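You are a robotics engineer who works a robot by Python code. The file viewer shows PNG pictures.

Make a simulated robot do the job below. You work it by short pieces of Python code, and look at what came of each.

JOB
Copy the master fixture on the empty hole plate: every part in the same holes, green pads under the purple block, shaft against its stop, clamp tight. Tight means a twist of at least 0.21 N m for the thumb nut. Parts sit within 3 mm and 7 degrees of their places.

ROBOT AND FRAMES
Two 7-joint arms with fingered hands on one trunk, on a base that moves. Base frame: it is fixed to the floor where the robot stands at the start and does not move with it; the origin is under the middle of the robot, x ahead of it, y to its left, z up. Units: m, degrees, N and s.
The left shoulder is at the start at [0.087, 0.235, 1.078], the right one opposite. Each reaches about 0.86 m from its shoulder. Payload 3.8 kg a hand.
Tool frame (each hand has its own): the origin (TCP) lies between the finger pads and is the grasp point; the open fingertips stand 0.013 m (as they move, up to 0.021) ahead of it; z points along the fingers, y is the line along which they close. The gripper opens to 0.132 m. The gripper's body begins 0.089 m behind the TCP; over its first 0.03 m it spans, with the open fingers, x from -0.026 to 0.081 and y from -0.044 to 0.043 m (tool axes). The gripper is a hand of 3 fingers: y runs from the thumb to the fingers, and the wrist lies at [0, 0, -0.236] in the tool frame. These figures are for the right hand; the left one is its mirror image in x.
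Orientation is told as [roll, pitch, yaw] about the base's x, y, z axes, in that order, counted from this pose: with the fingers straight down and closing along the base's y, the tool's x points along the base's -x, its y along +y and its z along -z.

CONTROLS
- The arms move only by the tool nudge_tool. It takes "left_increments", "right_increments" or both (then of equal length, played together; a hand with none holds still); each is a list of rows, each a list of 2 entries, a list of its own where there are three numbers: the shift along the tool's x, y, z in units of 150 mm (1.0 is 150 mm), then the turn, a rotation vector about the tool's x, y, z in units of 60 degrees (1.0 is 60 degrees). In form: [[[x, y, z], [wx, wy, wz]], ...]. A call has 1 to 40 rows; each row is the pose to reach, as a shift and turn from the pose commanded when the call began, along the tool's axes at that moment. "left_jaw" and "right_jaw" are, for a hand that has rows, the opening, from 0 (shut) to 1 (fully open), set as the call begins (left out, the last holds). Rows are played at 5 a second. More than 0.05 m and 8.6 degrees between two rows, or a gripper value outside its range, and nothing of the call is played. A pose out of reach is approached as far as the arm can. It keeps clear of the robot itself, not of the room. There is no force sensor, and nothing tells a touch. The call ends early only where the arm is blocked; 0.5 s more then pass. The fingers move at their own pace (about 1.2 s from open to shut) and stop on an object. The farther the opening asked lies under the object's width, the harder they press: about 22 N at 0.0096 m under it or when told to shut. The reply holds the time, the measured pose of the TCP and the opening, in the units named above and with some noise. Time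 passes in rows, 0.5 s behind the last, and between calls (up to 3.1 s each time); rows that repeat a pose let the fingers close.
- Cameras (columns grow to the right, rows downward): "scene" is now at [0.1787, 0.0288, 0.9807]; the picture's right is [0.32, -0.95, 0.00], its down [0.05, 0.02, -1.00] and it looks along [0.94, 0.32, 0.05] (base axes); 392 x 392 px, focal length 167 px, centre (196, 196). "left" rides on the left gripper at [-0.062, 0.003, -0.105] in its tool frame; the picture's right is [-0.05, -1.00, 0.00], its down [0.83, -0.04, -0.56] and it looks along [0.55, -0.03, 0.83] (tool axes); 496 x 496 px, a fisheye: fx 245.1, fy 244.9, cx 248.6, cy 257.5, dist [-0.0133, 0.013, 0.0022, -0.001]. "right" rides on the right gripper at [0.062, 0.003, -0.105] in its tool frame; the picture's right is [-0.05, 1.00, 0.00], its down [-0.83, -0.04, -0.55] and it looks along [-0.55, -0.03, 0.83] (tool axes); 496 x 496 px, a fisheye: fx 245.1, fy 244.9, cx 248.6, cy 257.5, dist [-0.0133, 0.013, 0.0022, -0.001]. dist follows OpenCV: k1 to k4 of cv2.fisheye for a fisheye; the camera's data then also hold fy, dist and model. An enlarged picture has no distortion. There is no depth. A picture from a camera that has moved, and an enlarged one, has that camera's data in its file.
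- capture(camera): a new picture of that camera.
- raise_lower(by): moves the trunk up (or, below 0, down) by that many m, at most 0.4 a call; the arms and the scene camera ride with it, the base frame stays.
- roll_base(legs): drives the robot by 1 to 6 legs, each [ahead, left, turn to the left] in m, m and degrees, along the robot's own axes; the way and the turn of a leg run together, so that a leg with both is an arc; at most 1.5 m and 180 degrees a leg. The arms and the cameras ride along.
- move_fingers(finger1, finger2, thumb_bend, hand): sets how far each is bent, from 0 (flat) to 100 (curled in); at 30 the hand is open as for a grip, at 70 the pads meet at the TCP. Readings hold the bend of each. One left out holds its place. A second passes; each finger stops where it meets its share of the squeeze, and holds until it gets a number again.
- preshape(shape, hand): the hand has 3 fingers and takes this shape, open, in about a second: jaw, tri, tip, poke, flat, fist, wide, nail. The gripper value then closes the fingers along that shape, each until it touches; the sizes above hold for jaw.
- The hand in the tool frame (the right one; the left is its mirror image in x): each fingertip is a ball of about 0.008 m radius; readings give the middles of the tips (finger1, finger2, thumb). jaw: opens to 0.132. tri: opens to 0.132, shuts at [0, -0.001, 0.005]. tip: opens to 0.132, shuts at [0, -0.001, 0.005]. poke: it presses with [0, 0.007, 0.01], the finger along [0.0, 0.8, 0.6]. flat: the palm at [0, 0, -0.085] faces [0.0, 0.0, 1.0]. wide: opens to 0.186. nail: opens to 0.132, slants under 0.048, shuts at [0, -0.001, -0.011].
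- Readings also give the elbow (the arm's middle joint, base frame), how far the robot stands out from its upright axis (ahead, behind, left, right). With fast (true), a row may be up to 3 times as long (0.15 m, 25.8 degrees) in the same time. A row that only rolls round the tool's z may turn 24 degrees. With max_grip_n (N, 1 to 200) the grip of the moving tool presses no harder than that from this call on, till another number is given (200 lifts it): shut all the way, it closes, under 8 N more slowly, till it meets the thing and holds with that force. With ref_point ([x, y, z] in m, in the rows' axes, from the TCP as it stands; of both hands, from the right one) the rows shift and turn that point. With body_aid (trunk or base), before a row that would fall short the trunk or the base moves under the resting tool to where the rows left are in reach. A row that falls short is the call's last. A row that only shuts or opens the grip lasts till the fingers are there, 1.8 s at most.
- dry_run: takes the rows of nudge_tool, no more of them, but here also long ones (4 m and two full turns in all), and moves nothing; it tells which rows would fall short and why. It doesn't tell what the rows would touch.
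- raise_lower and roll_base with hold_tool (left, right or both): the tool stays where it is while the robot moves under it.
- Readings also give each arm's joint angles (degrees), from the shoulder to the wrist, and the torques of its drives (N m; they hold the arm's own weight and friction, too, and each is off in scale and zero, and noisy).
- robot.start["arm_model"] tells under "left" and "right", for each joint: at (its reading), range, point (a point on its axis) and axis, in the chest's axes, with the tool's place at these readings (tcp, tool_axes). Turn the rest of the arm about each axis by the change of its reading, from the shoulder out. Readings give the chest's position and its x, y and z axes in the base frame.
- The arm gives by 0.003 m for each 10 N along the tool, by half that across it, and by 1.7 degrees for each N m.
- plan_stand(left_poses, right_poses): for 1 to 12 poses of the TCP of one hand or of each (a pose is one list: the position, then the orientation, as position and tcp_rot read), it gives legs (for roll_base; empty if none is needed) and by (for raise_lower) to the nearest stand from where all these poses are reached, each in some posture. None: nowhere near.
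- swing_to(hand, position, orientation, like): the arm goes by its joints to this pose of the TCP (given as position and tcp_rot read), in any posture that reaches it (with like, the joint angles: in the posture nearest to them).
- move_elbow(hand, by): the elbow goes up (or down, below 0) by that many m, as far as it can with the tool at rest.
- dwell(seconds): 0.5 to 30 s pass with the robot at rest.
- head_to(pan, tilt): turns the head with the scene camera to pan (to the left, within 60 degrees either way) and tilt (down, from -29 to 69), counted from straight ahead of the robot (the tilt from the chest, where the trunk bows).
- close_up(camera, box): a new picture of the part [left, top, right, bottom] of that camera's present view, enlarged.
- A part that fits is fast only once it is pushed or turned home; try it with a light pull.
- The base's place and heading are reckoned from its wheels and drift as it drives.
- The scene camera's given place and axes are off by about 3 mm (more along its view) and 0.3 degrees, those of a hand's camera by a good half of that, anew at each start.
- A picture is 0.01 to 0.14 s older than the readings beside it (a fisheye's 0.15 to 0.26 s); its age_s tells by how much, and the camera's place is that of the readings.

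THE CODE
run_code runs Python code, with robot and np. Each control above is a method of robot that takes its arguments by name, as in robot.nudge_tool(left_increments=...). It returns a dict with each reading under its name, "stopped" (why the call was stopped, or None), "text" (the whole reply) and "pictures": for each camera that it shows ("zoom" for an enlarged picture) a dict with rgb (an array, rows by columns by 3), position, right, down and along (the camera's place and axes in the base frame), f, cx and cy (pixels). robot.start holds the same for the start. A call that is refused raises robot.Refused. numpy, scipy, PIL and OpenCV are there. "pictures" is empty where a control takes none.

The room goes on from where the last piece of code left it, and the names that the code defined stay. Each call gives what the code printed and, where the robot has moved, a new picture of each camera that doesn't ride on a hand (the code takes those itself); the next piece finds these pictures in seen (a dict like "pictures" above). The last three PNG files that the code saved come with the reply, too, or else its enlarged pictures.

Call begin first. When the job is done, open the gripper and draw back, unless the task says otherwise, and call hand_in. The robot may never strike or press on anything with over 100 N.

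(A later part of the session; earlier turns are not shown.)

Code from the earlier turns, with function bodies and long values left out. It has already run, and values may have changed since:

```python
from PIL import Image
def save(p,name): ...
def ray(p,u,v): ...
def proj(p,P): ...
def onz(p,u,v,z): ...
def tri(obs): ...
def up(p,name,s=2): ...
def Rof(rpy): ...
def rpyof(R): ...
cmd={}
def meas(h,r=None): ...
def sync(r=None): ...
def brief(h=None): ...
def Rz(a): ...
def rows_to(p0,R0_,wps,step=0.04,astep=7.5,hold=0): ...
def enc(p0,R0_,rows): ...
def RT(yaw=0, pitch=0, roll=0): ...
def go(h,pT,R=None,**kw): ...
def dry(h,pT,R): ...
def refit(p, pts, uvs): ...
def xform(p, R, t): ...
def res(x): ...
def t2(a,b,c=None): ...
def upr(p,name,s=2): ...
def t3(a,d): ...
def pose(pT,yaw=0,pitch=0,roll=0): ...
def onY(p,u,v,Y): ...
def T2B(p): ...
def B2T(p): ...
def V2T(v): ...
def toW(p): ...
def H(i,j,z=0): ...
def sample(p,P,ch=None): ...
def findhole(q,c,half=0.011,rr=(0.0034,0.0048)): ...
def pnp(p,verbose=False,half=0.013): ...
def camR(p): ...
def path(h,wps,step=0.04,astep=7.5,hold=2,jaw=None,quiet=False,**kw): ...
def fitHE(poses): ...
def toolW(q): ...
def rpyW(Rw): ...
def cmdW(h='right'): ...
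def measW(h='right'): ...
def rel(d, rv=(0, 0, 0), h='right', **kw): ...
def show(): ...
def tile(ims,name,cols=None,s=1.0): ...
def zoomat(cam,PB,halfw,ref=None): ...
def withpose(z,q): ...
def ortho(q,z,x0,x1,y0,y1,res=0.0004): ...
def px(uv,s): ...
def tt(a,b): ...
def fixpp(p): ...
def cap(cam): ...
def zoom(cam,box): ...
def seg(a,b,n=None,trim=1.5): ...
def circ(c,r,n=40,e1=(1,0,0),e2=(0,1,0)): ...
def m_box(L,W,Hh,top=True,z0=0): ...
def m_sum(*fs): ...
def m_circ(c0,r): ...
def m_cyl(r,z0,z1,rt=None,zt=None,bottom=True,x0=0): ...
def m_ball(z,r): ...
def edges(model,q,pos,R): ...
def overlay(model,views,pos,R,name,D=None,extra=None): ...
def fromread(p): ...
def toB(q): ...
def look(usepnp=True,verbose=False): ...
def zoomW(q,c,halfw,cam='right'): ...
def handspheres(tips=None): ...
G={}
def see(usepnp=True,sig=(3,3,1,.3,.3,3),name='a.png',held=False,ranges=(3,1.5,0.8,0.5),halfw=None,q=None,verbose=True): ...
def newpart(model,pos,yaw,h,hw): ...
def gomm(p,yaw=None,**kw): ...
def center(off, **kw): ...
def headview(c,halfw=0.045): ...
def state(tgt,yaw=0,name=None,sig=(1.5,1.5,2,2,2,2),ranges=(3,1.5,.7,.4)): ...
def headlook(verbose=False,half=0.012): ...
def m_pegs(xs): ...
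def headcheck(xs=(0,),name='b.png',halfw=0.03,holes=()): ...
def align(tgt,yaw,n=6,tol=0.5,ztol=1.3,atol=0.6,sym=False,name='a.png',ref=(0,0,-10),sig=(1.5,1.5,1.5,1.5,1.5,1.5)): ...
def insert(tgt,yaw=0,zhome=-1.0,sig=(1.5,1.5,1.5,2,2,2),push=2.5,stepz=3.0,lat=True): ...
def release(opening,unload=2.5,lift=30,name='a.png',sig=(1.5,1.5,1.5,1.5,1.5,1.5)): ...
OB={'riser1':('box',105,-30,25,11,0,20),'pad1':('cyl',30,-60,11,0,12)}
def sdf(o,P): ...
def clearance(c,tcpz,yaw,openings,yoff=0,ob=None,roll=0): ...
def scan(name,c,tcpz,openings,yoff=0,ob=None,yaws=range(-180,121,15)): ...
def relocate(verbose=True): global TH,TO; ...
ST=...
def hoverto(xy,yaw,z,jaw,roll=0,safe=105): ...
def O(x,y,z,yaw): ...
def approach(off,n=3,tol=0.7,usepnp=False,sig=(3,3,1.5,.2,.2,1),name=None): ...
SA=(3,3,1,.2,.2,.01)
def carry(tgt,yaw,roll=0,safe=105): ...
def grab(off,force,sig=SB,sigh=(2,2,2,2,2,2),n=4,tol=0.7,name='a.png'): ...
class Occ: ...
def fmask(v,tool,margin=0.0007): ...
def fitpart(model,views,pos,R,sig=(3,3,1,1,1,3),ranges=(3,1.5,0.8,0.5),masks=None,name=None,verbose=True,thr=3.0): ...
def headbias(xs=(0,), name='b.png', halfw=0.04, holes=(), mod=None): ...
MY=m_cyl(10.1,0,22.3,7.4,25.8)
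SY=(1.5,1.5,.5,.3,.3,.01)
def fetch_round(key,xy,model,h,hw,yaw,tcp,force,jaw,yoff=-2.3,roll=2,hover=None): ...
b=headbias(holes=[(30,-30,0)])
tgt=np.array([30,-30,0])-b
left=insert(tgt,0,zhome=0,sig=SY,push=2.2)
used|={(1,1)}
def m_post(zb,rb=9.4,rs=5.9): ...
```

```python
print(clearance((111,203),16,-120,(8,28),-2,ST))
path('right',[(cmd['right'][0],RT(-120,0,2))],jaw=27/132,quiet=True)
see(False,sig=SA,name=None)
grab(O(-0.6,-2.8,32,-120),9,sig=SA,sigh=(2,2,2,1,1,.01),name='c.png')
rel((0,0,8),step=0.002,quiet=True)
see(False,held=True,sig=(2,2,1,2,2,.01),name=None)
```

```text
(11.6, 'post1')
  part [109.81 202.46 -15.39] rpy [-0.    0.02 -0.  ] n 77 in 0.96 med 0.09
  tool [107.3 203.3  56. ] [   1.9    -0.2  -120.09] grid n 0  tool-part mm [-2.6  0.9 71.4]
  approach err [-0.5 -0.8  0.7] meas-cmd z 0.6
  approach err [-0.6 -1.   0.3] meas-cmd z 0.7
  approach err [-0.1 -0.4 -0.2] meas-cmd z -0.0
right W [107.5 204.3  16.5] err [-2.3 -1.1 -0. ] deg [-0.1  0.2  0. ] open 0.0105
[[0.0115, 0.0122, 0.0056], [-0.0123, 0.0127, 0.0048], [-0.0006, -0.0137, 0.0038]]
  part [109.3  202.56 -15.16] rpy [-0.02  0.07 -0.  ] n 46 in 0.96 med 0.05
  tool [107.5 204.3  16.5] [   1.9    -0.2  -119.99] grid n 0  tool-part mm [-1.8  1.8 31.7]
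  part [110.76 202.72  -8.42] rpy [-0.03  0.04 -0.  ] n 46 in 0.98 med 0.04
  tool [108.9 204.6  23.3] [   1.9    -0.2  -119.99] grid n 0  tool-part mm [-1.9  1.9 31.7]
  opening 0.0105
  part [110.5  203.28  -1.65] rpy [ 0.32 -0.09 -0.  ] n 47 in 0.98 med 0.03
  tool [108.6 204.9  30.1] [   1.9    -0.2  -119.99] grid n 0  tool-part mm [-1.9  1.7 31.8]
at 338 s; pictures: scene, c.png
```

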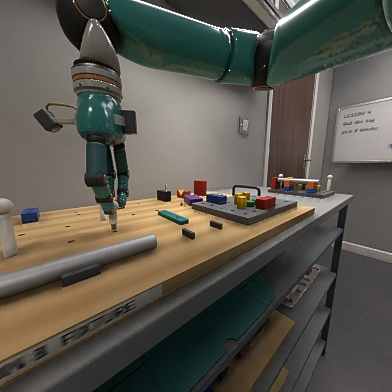

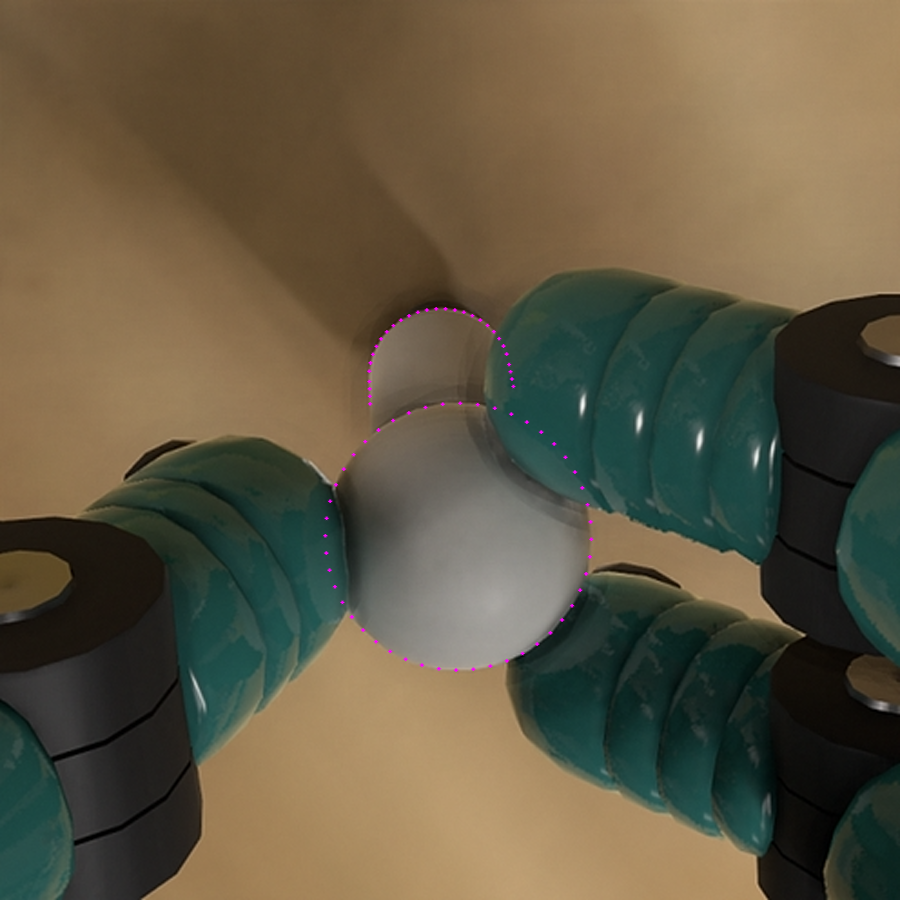

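```python
carry((0,-120,34),-115,roll=2,safe=110)
SP=(1.5,1.5,.5,1,1,.01)
align([0,-120,14.5],0,sym=True,atol=2,sig=SP,name='a.png',tol=0.8)
headcheck(holes=[(0,-120,0)],halfw=0.04)
```

```text
right W [  -4.1 -120.9   64.5] err [-1.9 -2.3 -1.2] deg [-0.  -0.1  0. ] open 0.0098
 it 0 err mm [  2.82   0.99 -17.99] deg [-0.64 -0.27  0.  ] grid 19
 it 1 err mm [ 0.57 -0.06 -3.22] deg [-0.77 -0.12  0.  ] grid 17
 it 2 err mm [-0.34 -0.45 -0.3 ] deg [-0.87 -0.18  0.  ] grid 17
at 343 s; pictures: scene, a.png, b.png
```

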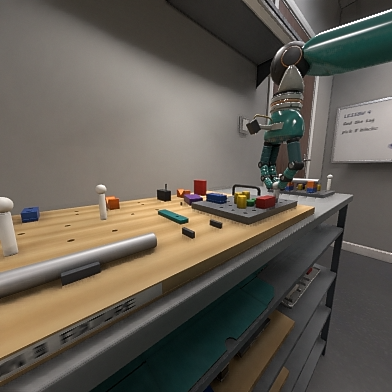

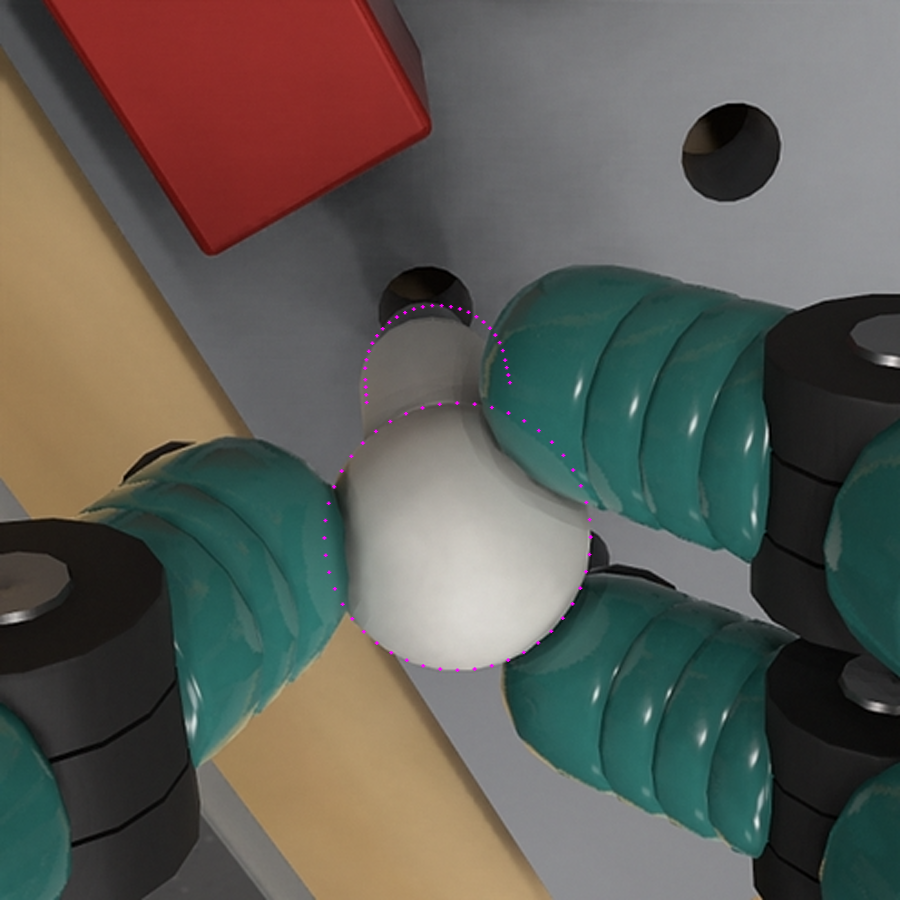

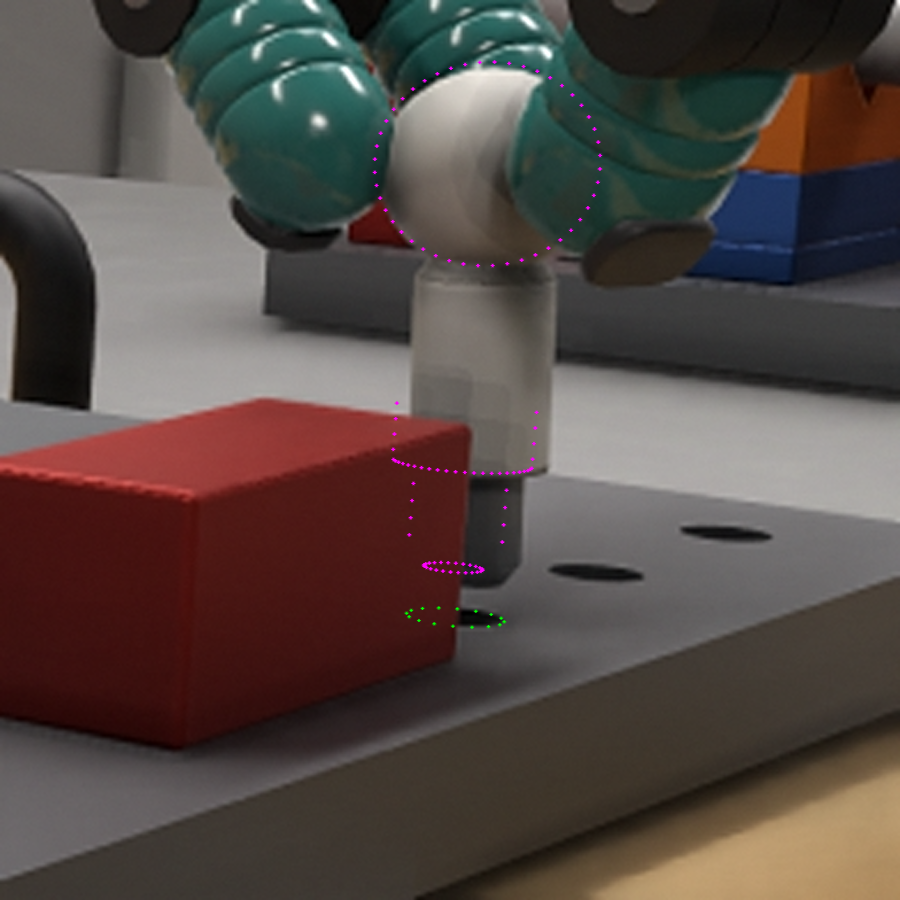

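```python
def seeboth(hmodel,sig=(1.5,1.5,1,2,2,.01),name='a.png',halfw=0.04,ranges=(2.5,1.5,.8,.5),mid=None):
    q=look(True); tool=toolW(q); pos,R=tool[0]+tool[1]@G['t'],tool[1]@G['Rt']
    z=zoomW(q,pos+R@G['mid'],G['hw']); hq=headlook(); hz=zoomW(hq,pos+R@(G['mid'] if mid is None else mid),halfw,'scene')
    pos,R=fitpart([G['model'],hmodel],[z,hz],pos,R,sig=sig,masks=[Occ(tool),Occ(tool,0.002)],ranges=ranges)
    G.update(pos=pos,R=R,t=tool[1].T@(pos-tool[0]),Rt=tool[1].T@R,tool=tool,q=q,z=z,hz=hz)
    if name:
        overlay(G['model'],[z],pos,R,'t1.png'); overlay(hmodel,[hz],pos,R,'t2.png')
        tile([np.asarray(Image.open('t1.png')),np.asarray(Image.open('t2.png'))],name,s=0.8)
        import os; os.remove('t1.png'); os.remove('t2.png')
def hm_post(zb): return m_sum(m_ball(zb,9.4),m_cyl(5.9,0,zb-10.5),m_pegs((0,)))
seeboth(hm_post(28),sig=(2,2,1,3,3,.01),mid=np.array([0,0,.01]))
```

```text
part [  -0.68 -120.72   14.34] rpy [-0.34  2.08  4.91] n 97 in 0.95 med 0.05
at 343 s; pictures: a.png
```

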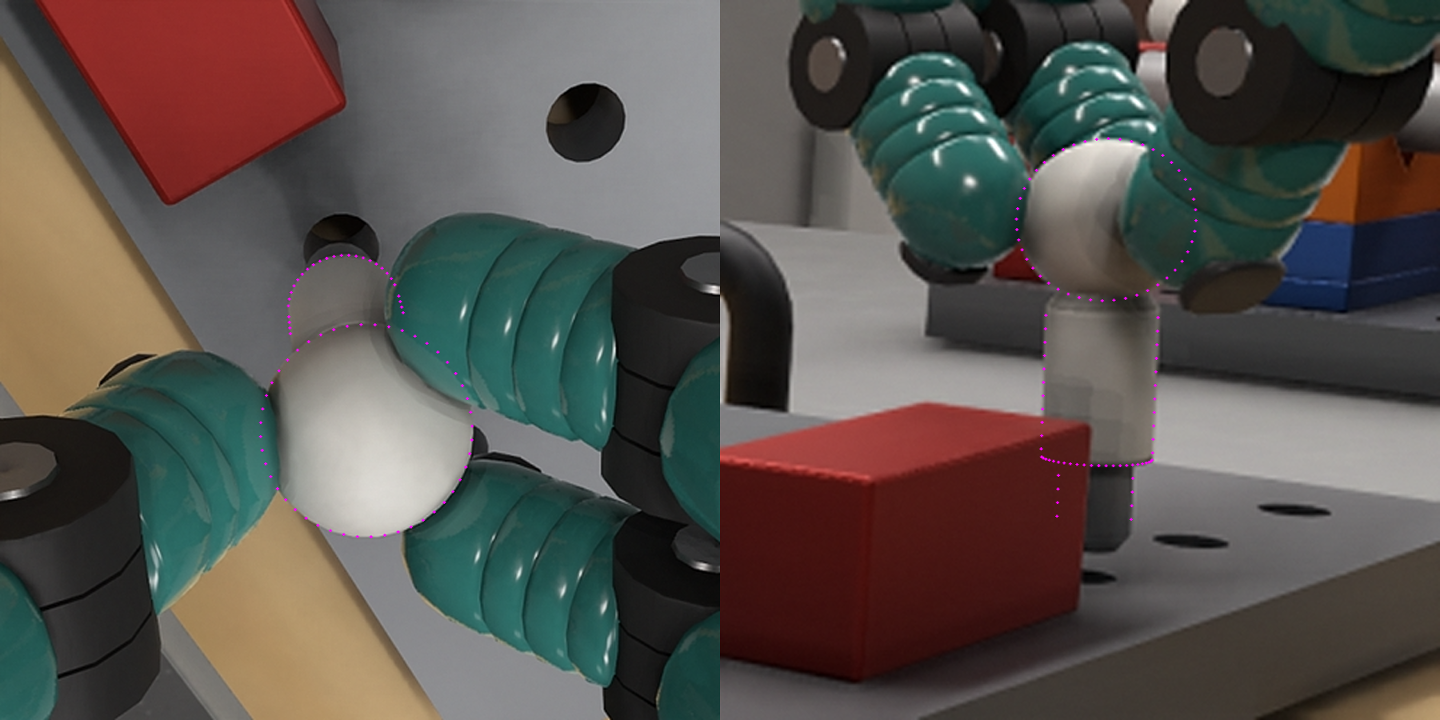

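```python
ST0=(.05,.05,.05,.05,.05,.01)
align([0,-120,13],0,sym=True,atol=1.0,sig=ST0,name=None,tol=0.6)
seeboth(hm_post(28),sig=(1,1,.5,1,1,.01),mid=np.array([0,0,.01]),ranges=(1,.6,.4))
left=insert([0,-120,0],0,zhome=0,sig=(.5,.5,1,.3,.3,.01),push=2.2)
up(headview([0,-120,15],0.04),'b.png',2)
```

```text
it 0 err mm [ 1.03  0.81 -1.34] deg [ 0.52 -2.04  0.  ] grid 17
 it 1 err mm [0.49 0.31 0.54] deg [ 0.06 -0.31  0.  ] grid 17
  part [  -0.29 -120.25   12.49] rpy [-0.06  0.14  4.94] n 82 in 0.78 med 0.08
  part-tgt [-0.34 -0.22 12.5 ] rpy [-0.1  0.2  4.9] tool-part [-2.2  2.  32.2] tool-cmd [-1.9 -0.1 -0.3] grid 17 tq [3.01, 1.23, 5.36, -1.18]
  part-tgt [0.81 0.81 9.96] rpy [-0.   0.2  5. ] tool-part [-2.1  2.  32.2] tool-cmd [-0.8  0.8  0.2] grid 17 tq [2.52, 1.56, 5.26, -1.54]
  part-tgt [ 0.44 -0.02  7.5 ] rpy [-0.1  0.2  4.9] tool-part [-1.9  1.9 32.3] tool-cmd [-0.6  0.3  0.8] grid 17 tq [2.44, 0.56, 5.51, -1.17]
  part-tgt [0.18 0.   3.53] rpy [-0.1  0.2  4.9] tool-part [-1.9  2.  32.4] tool-cmd [-0.8  0.4 -0.1] grid 17 tq [2.41, 1.49, 5.5, -1.76]
  part-tgt [0.21 0.16 0.4 ] rpy [-0.2  0.1  4.9] tool-part [-2.   2.1 32.5] tool-cmd [-0.7  0.6 -0.1] grid 17 tq [2.39, 2.01, 5.31, -1.59]
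  part-tgt [ 0.13 -0.08  0.04] rpy [-0.2  0.1  4.9] tool-part [-2.   2.2 32.2] tool-cmd [-0.7  0.5  0.6] grid 17 tq [2.11, 1.03, 4.6, -0.51]
  part-tgt [ 0.   -0.05 -0.07] rpy [-0.3  0.1  4.9] tool-part [-2.3  2.5 31.8] tool-cmd [-1.1  0.8  1.1] grid 17 tq [1.38, 0.56, 4.73, -1.06]
  part-tgt [ 0.11 -0.13 -0.  ] rpy [-0.3  0.1  4.9] tool-part [-2.2  2.3 31.7] tool-cmd [-0.9  0.5  2.1] grid 17 tq [1.56, 0.44, 3.86, -1.27]
 end: left -0.0 load 2.4 slip 0.5
at 350 s; pictures: scene, a.png, b.png
```

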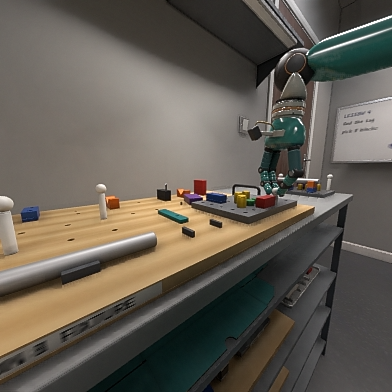

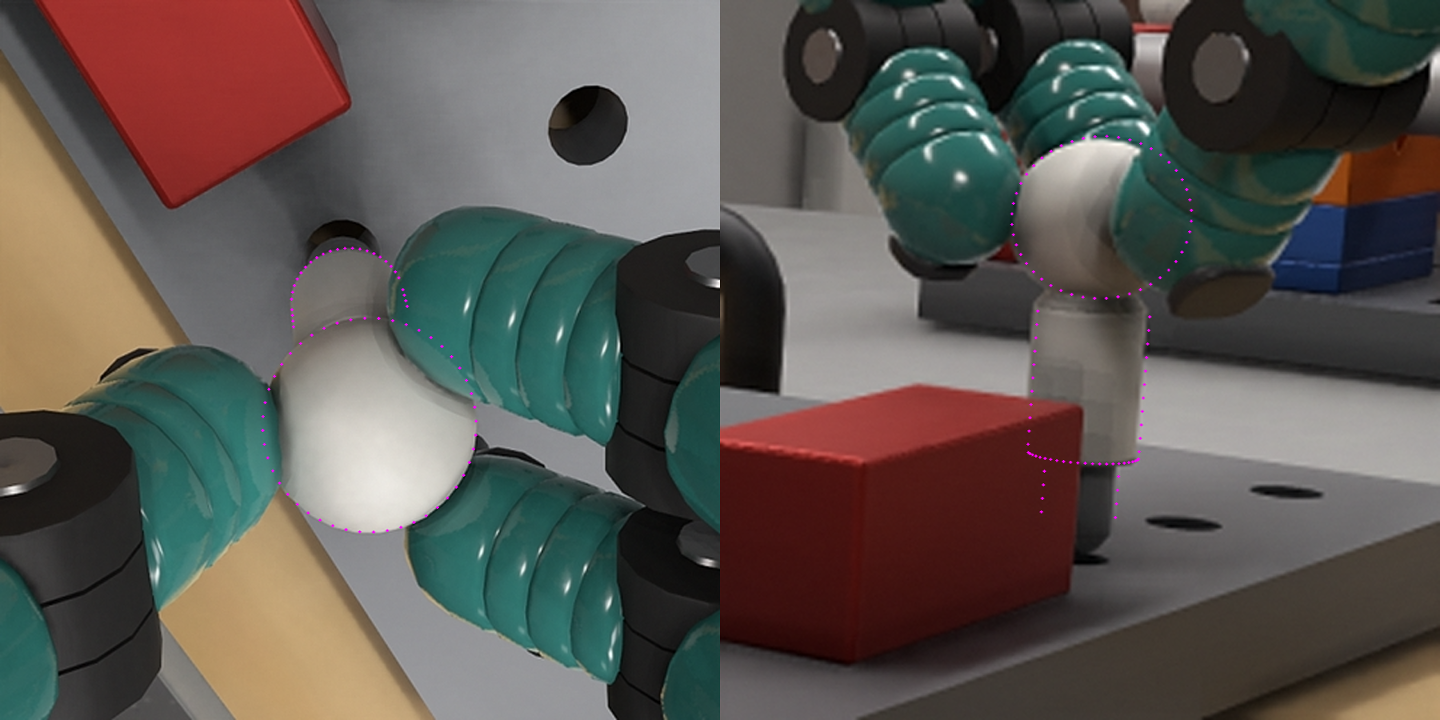

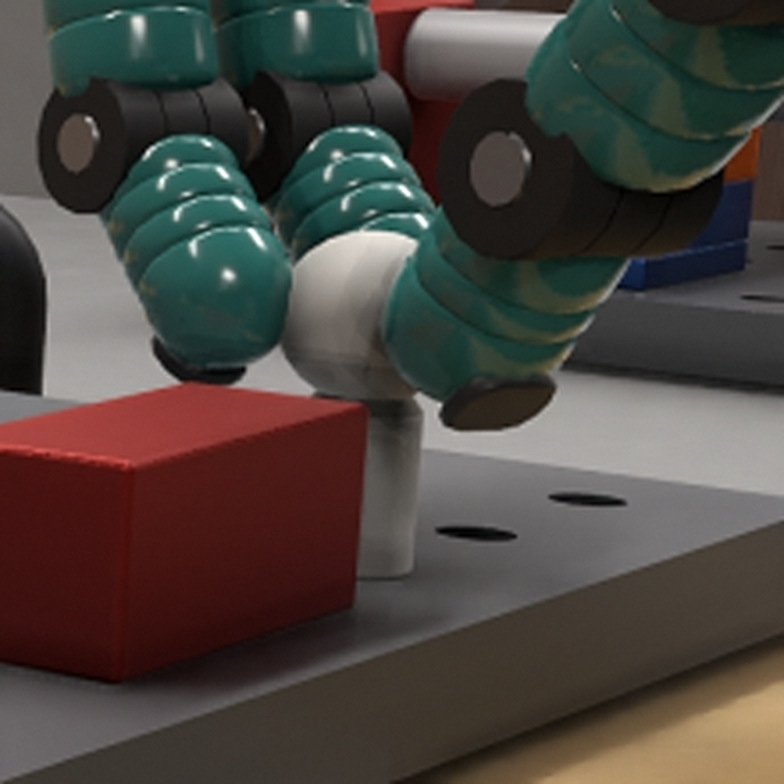

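```python
release(22,sig=(2,2,2,.3,.3,.01),name=None); used|={(4,0)}; OB['short']=('ball',0,-120,28,9.5)
MU=m_box(67.7,37.7,19.6)
newpart(MU,[194.6,-27.8,-16],-22.8,20,50)
print(clearance((194.6,-27.8),5,-22.8,(36,50),0,{**ST,**OB}))
hoverto((194.6,-27.8),-22.8,42,50,roll=2)
see(True,sig=(4,4,1.5,.2,.2,2),ranges=(5,3,1.5,.8,.5))
```

```text
part [   0.04 -120.12    0.34] rpy [-0.27  0.18  4.93] n 67 in 1.00 med 0.07
  tool [  -1.9 -118.8   61.9] [   3.21    1.14 -115.01] grid n 19  tool-part mm [-2.   1.3 61.6]
(19.4, 'black')
right W [192.7 -28.4  43. ] err [-1.9 -0.6  1. ] deg [0.2 0.1 0.2] open 0.05
  part [193.22 -28.51 -14.24] rpy [  0.01   0.05 -22.74] n 184 in 0.89 med 0.04
  tool [191.2 -28.   41.4] [  2.02   0.29 -22.73] grid n 16  tool-part mm [-2.   0.5 55.7]
at 359 s; pictures: scene, a.png
```

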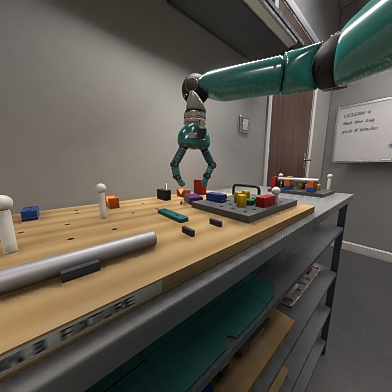

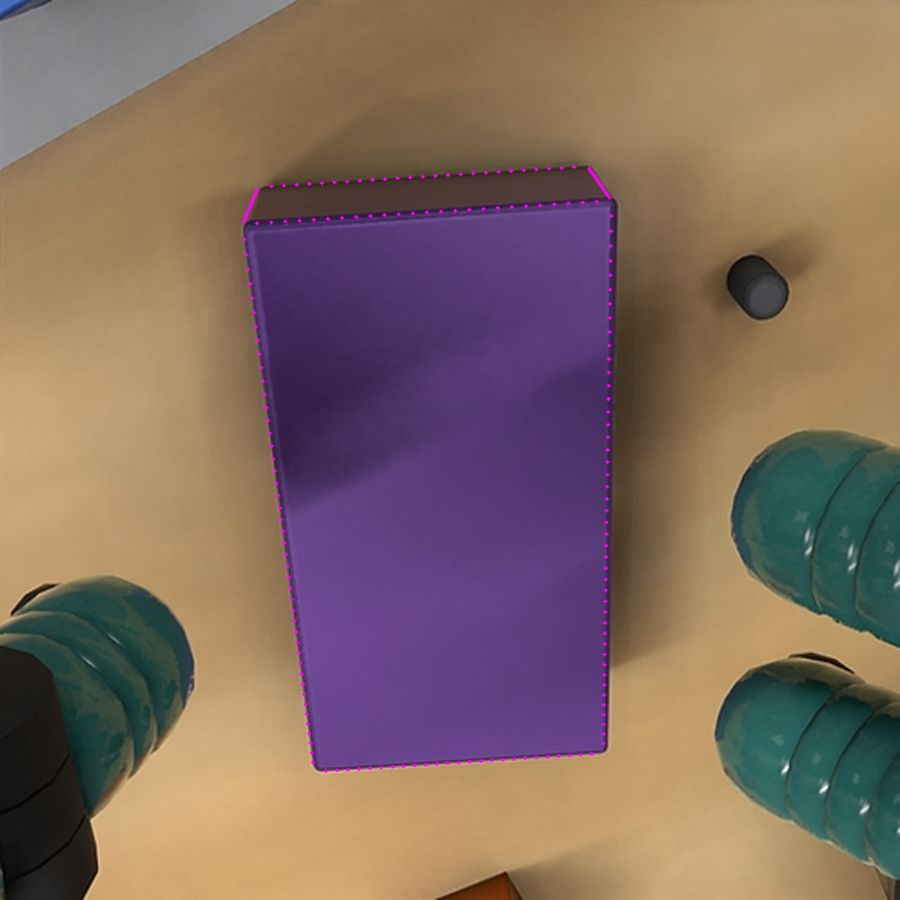

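```python
for L,W_,Hh in [(68.4,38.2,19.6),(68.6,38.6,19.6),(68.8,38.8,19.8),(68.6,38.6,19),(69,39,19.8)]:
    print(L,W_,Hh,end=''); fitpart(m_box(L,W_,Hh),[G['z']],G['pos'],G['R'],sig=(2,2,3,.01,.01,1),ranges=(1.5,.8,.5))
MU=m_box(68.6,38.6,19.7); G['model']=MU
see(True,sig=(2,2,3,.01,.01,1),name=None)
grab(O(-0.5,-0.8,20.5,-22.8),8,sig=(2,2,1.5,.2,.2,2),name='a.png')
up(headview(G['pos']*1000+[0,0,10],0.05),'b.png',2)
```

```text
68.4 38.2 19.6  part [193.72 -28.67 -15.58] rpy [  0.01   0.05 -22.83] n 182 in 0.85 med 0.07
68.6 38.6 19.6  part [193.93 -28.48 -15.7 ] rpy [  0.01   0.05 -22.72] n 183 in 0.84 med 0.07
68.8 38.8 19.8  part [194.19 -28.58 -16.51] rpy [  0.01   0.05 -22.73] n 183 in 0.89 med 0.07
68.6 38.6 19  part [193.74 -28.4  -14.9 ] rpy [  0.01   0.05 -22.76] n 175 in 0.87 med 0.03
69 39 19.8  part [194.46 -28.68 -17.14] rpy [  0.01   0.05 -22.71] n 188 in 0.95 med 0.04
  part [193.97 -28.48 -15.84] rpy [  0.01   0.05 -22.71] n 184 in 0.89 med 0.08
  tool [191.2 -28.   41.4] [  2.03   0.28 -22.73] grid n 16  tool-part mm [-2.7  0.5 57.3]
  approach err [0.8 2.  0.4] meas-cmd z 1.1
  approach err [1.1 0.7 0.2] meas-cmd z -0.5
  approach err [ 0.5 -0.3  0.4] meas-cmd z 0.1
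right W [194.4 -30.6   5.3] err [-0.7 -0.4 -0.1] deg [0.2 0.  0.1] open 0.0355
[[0.0122, 0.0267, 0.0053], [-0.0116, 0.0263, 0.0051], [0.0004, -0.0257, 0.0046]]
  part [194.66 -29.96 -15.22] rpy [  0.     0.31 -22.69] n 162 in 0.87 med 0.05
  tool [194.4 -30.6   5.3] [  2.2    0.1  -22.69] grid n 0  tool-part mm [-0.3 -0.6 20.6]
  part [195.38 -30.16 -10.26] rpy [ -0.55   1.33 -22.79] n 158 in 0.96 med 0.05
  tool [195.4 -30.7  10.6] [  2.1    0.2  -22.79] grid n 0  tool-part mm [ 0.  -0.5 20.9]
  opening 0.0356
at 366 s; pictures: scene, a.png, b.png
```

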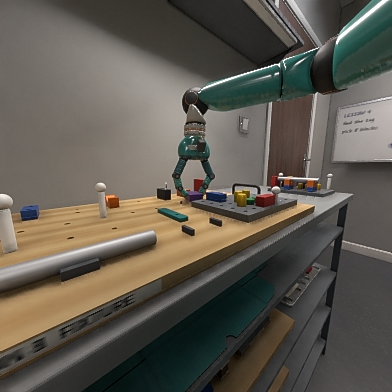

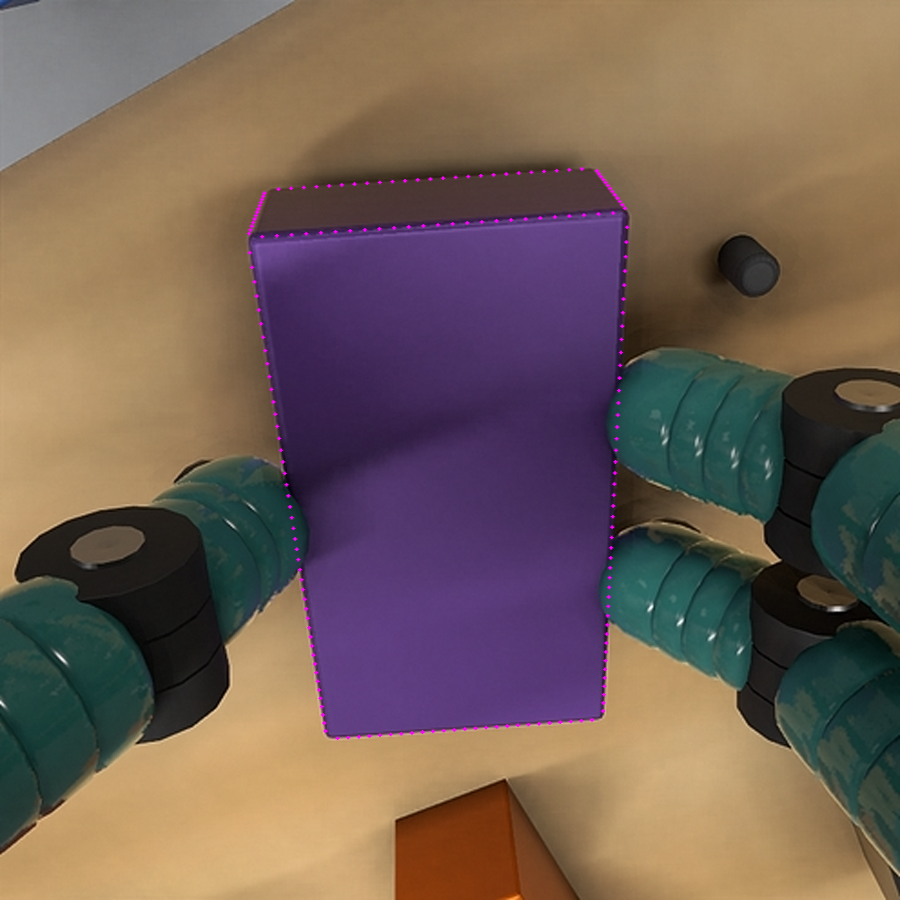

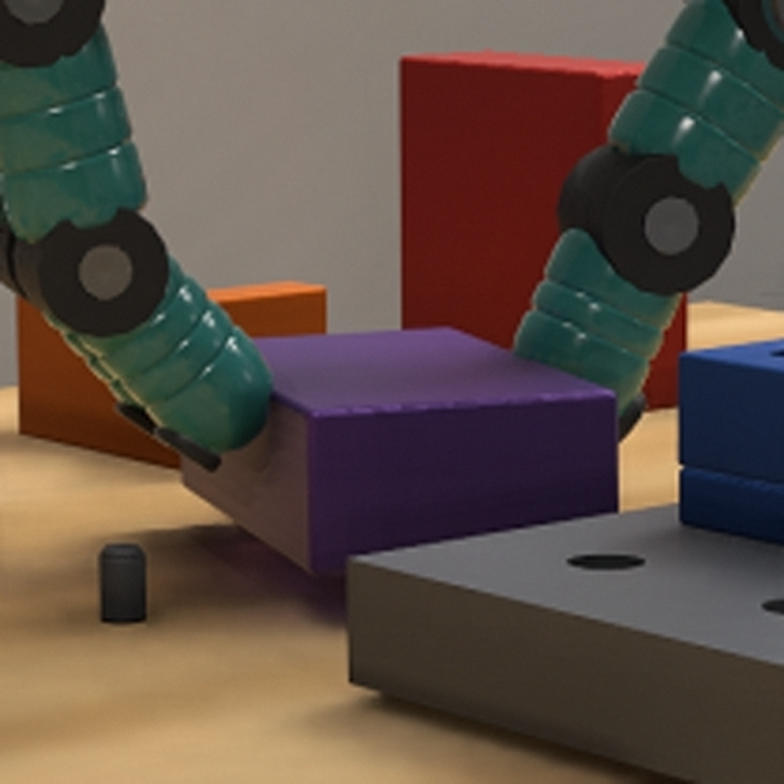

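```python
rel((0,0,25),step=0.006,quiet=True); see(False,held=True,name=None,sig=(2,2,2,2,2,2))
carry((30.3,-75.5,45),90,roll=2,safe=90); brief('right')
align([30.3,-75.5,30],90,name='a.png',ref=(0,0,0),tol=0.6,atol=0.7)
b=headbias(mod=MU,halfw=0.055)
```

```text
part [194.64 -30.28  16.26] rpy [ -0.46   1.09 -22.94] n 172 in 0.85 med 0.05
  tool [194.6 -30.8  36.9] [  2.1    0.2  -22.79] grid n 0  tool-part mm [-0.  -0.5 20.7]
right W [ 32.2 -77.   65.6] err [ 1.5 -1.7 -0. ] deg [-0.1 -0.   0. ] open 0.0361
right [0.6573, -0.0295, 0.9417] [2.0, 0.1, 106.8] open 0.0361 q [108.3, 115.7, -73.7, 122.7, 109.8, -90.3, -146.6] elb [0.4536, -0.2392, 1.1767]
base [0.1842, 0.2478, 17.4] chest [0.2244, 0.2586, 1.0753] t 371.7 stopped None
 it 0 err mm [ -1.06   1.08 -15.29] deg [-0.48  0.04  0.38] grid 18
 it 1 err mm [ 0.47 -0.19  0.49] deg [-0.73 -0.14  0.41] grid 18
 it 2 err mm [ 0.46 -0.78  1.01] deg [-0.05 -0.07 -0.06] grid 18
 it 3 err mm [ 0.39 -0.75  0.49] deg [-0.02 -0.12 -0.09] grid 18
 it 4 err mm [ 0.46 -0.31  0.62] deg [ 1.03  0.08 -0.31] grid 19
 it 5 err mm [0.38 0.62 0.02] deg [ 0.25  0.17 -0.14] grid 18
 it 6 err mm [-0.19 -0.01  0.41] deg [0.06 0.16 0.16] grid 18
  head shift [ 0.15 -0.48 -0.55] along ray -0.45 rest [-0.19 -0.11 -0.05] bias [-0.1   0.14 -0.43]
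at 376 s; pictures: scene, a.png, b.png
```

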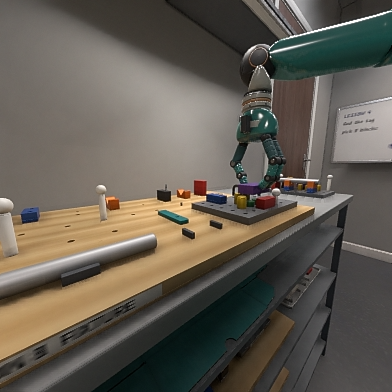

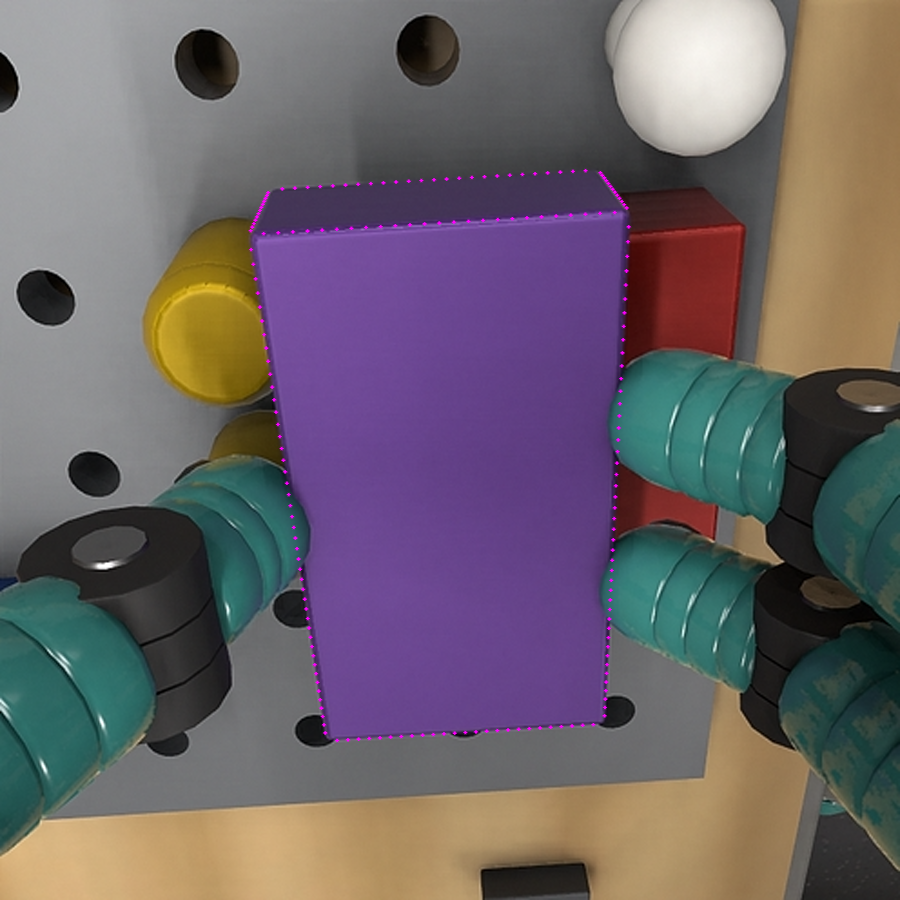

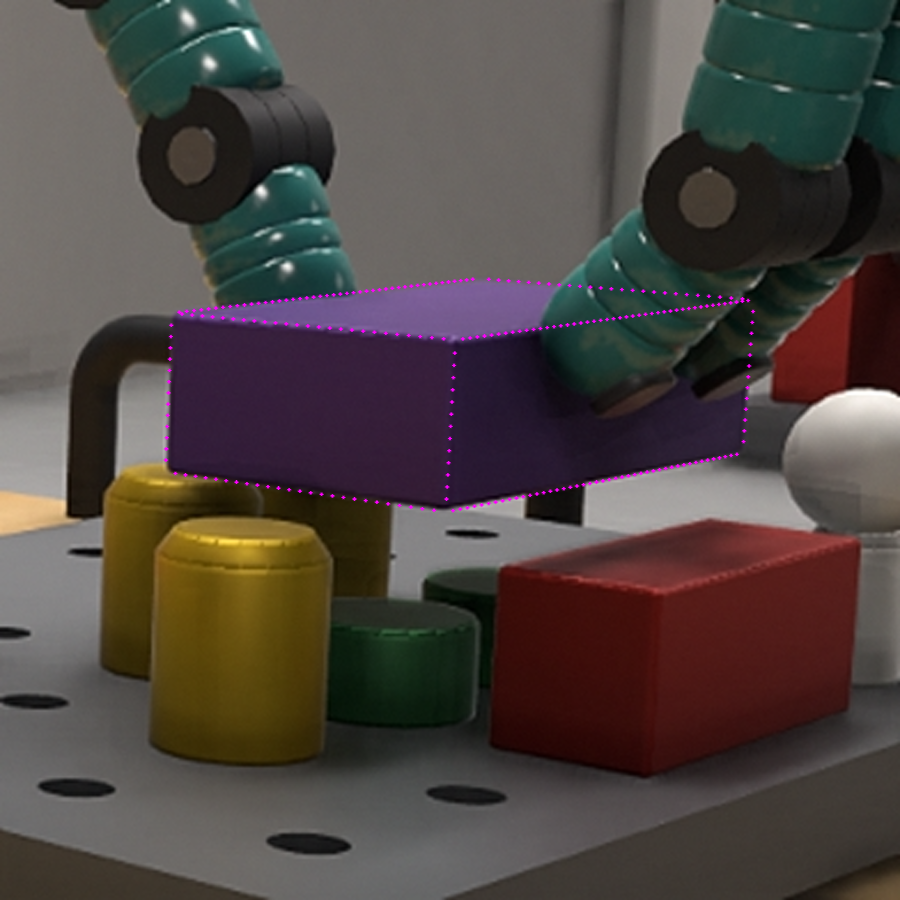

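```python
tgt=np.array([30.2,-75.3,12])-b
left=insert(tgt,90,zhome=0,sig=(1.5,1.5,1.5,1.5,1.5,1.5),push=1.8,stepz=2.0)
up(headview([30,-75,22],0.05),'b.png',2)
```

```text
part-tgt [ 0.19 -0.03 17.15] rpy [-0.1 -0.1 -0.2] tool-part [ 0.3 -0.1 20.8] tool-cmd [-0.5  0.  -2. ] grid 18 tq [5.09, 2.36, 5.88, -0.97]
  part-tgt [ 0.4  -0.19 15.25] rpy [-0.1 -0.1 -0.2] tool-part [ 0.3 -0.1 20.7] tool-cmd [-0.2 -0.1 -1.9] grid 18 tq [5.49, 2.05, 6.16, -1.4]
  part-tgt [ 0.38 -0.19 13.66] rpy [-0.  -0.1 -0.2] tool-part [ 0.3 -0.2 20.8] tool-cmd [-0.1 -0.2 -1.4] grid 18 tq [5.27, 1.35, 5.69, -1.71]
  part-tgt [ 0.53 -0.39 12.63] rpy [ 0.  -0.1 -0.2] tool-part [ 0.3 -0.2 20.7] tool-cmd [ 0.3 -0.5 -0.5] grid 19 tq [5.47, 1.6, 5.7, -1.79]
  part-tgt [ 0.44 -0.62  9.75] rpy [-0.   0.  -0.2] tool-part [ 0.3 -0.1 20.7] tool-cmd [ 0.4 -0.9 -1.4] grid 19 tq [5.69, 2.06, 5.86, -1.27]
  part-tgt [-0.11  0.05  7.7 ] rpy [ 0.1  0.  -0.1] tool-part [ 0.4 -0.2 20.8] tool-cmd [ 0.  -0.5 -1.4] grid 20 tq [5.36, 2.7, 5.43, -1.16]
  part-tgt [-0.51  0.39  6.24] rpy [ 0.1  0.  -0.2] tool-part [ 0.4 -0.2 20.8] tool-cmd [-0.4 -0.1 -0.9] grid 20 tq [5.27, 2.32, 5.25, -1.13]
  part-tgt [-0.48  0.37  3.95] rpy [ 0.  -0.  -0.1] tool-part [ 0.4 -0.2 20.8] tool-cmd [-0.6  0.  -1.2] grid 20 tq [5.74, 2.53, 5.62, -0.87]
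  part-tgt [-0.   0.7  1.9] rpy [ 0.   0.  -0.1] tool-part [ 0.4 -0.2 20.8] tool-cmd [-0.3  0.5 -1.2] grid 19 tq [5.21, 2.15, 5.83, -1.43]
  part-tgt [ 0.43  0.64 -0.08] rpy [-0.2 -0.1 -0.1] tool-part [ 0.3 -0.1 20.7] tool-cmd [ 0.1  0.8 -1.3] grid 19 tq [5.08, 2.9, 5.69, -1.74]
  part-tgt [ 0.27  0.27 -0.07] rpy [-0.2 -0.1 -0.1] tool-part [ 0.3 -0.1 20.5] tool-cmd [ 0.1  0.7 -0.4] grid 19 tq [4.48, 2.14, 4.61, -1.06]
  part-tgt [ 0.33  0.   -0.06] rpy [-0.2 -0.1 -0.1] tool-part [ 0.3 -0.1 20.4] tool-cmd [0.3 0.5 0.5] grid 20 tq [4.56, 2.35, 4.56, -1.57]
 end: left -0.1 load 2.5 slip 0.3
at 386 s; pictures: scene, b.png
```

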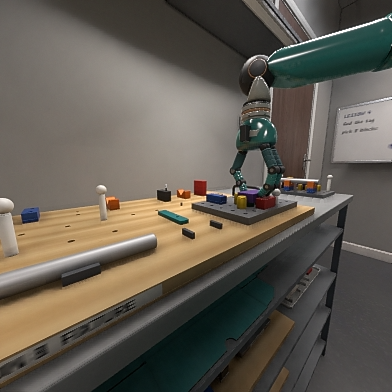

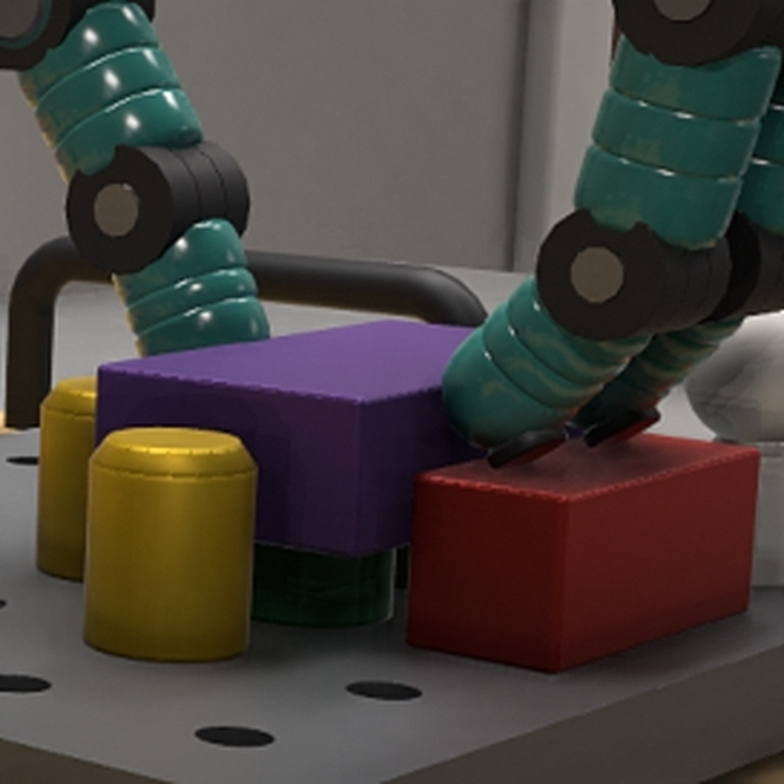

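```python
release(46,unload=2.5,sig=(2,2,2,1,1,1),name='a.png'); OB['purple']=('box',30,-75,19.5,34.5,12,32)
b=headbias(mod=MU,halfw=0.055)
scan('black',(30,-165),29,(17,30),0,OB,[-90,90])
```

```text
part [ 30.84 -75.71  12.76] rpy [-0.1   0.38 90.09] n 188 in 0.93 med 0.10
  tool [ 29.9 -76.3  64.3] [ 1.92 -0.41 90.05] grid n 22  tool-part mm [-0.9 -0.6 51.5]
  head shift [ 0.32 -0.01 -0.81] along ray -0.81 rest [0.11 0.06 0.02] bias [ 0.05  0.33 -0.74]
black -90:27 90:15
at 390 s; pictures: scene, a.png, b.png
```

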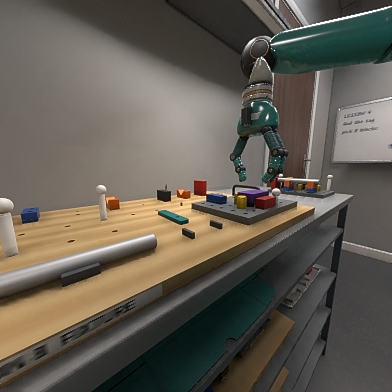

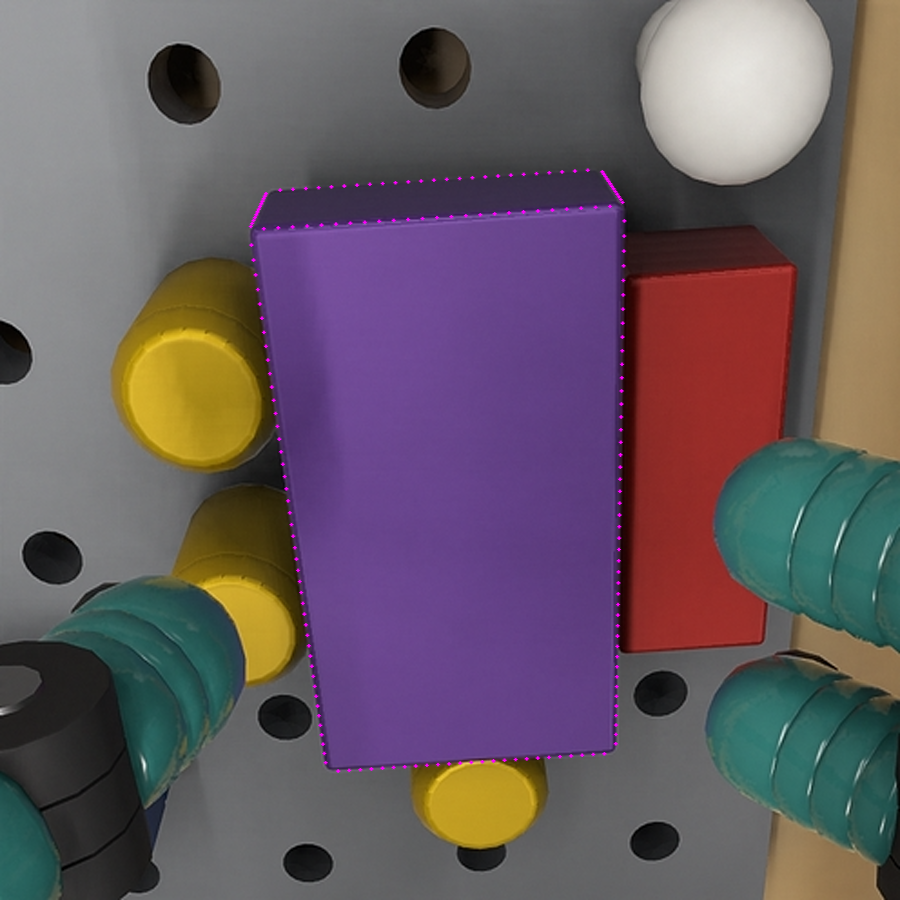

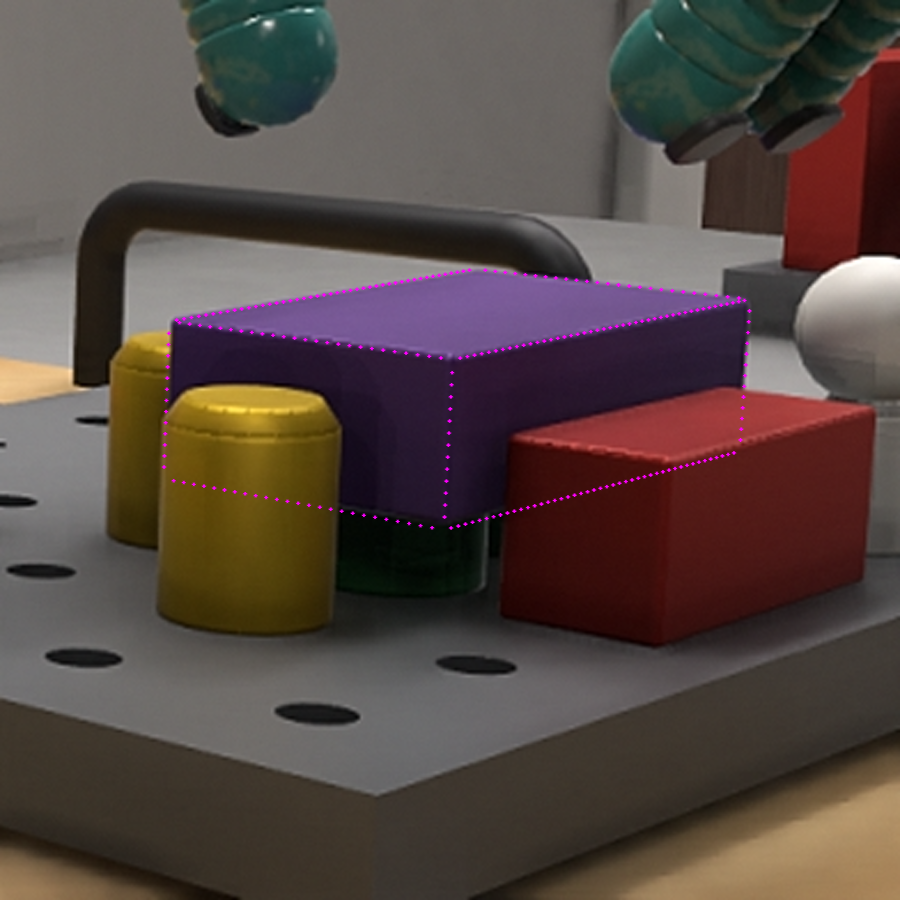

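```python
MK=m_box(49.7,21.6,31.7)
ST.pop('black'); print(clearance((285,15),11,0,(17,36),0,ST))
newpart(MK,[285,15,-16],0,32,45)
hoverto((285,15),0,62,36,roll=0,safe=95)
see(False,sig=(4,4,2,.2,.2,2),ranges=(5,3,1.5,.8,.5))
```

```text
(16.9, 'or1')
right W [285.8  12.2  62.7] err [ 0.8 -2.8  0.7] deg [ 0.  -0.2  0.2] open 0.0359
  part [287.02  13.7  -13.19] rpy [-0.02  0.04  0.41] n 134 in 0.72 med 0.09
  tool [285.8  12.2  62.7] [ 0.   -0.2   0.21] grid n 0  tool-part mm [-1.2 -1.5 75.9]
at 394 s; pictures: scene, a.png
```

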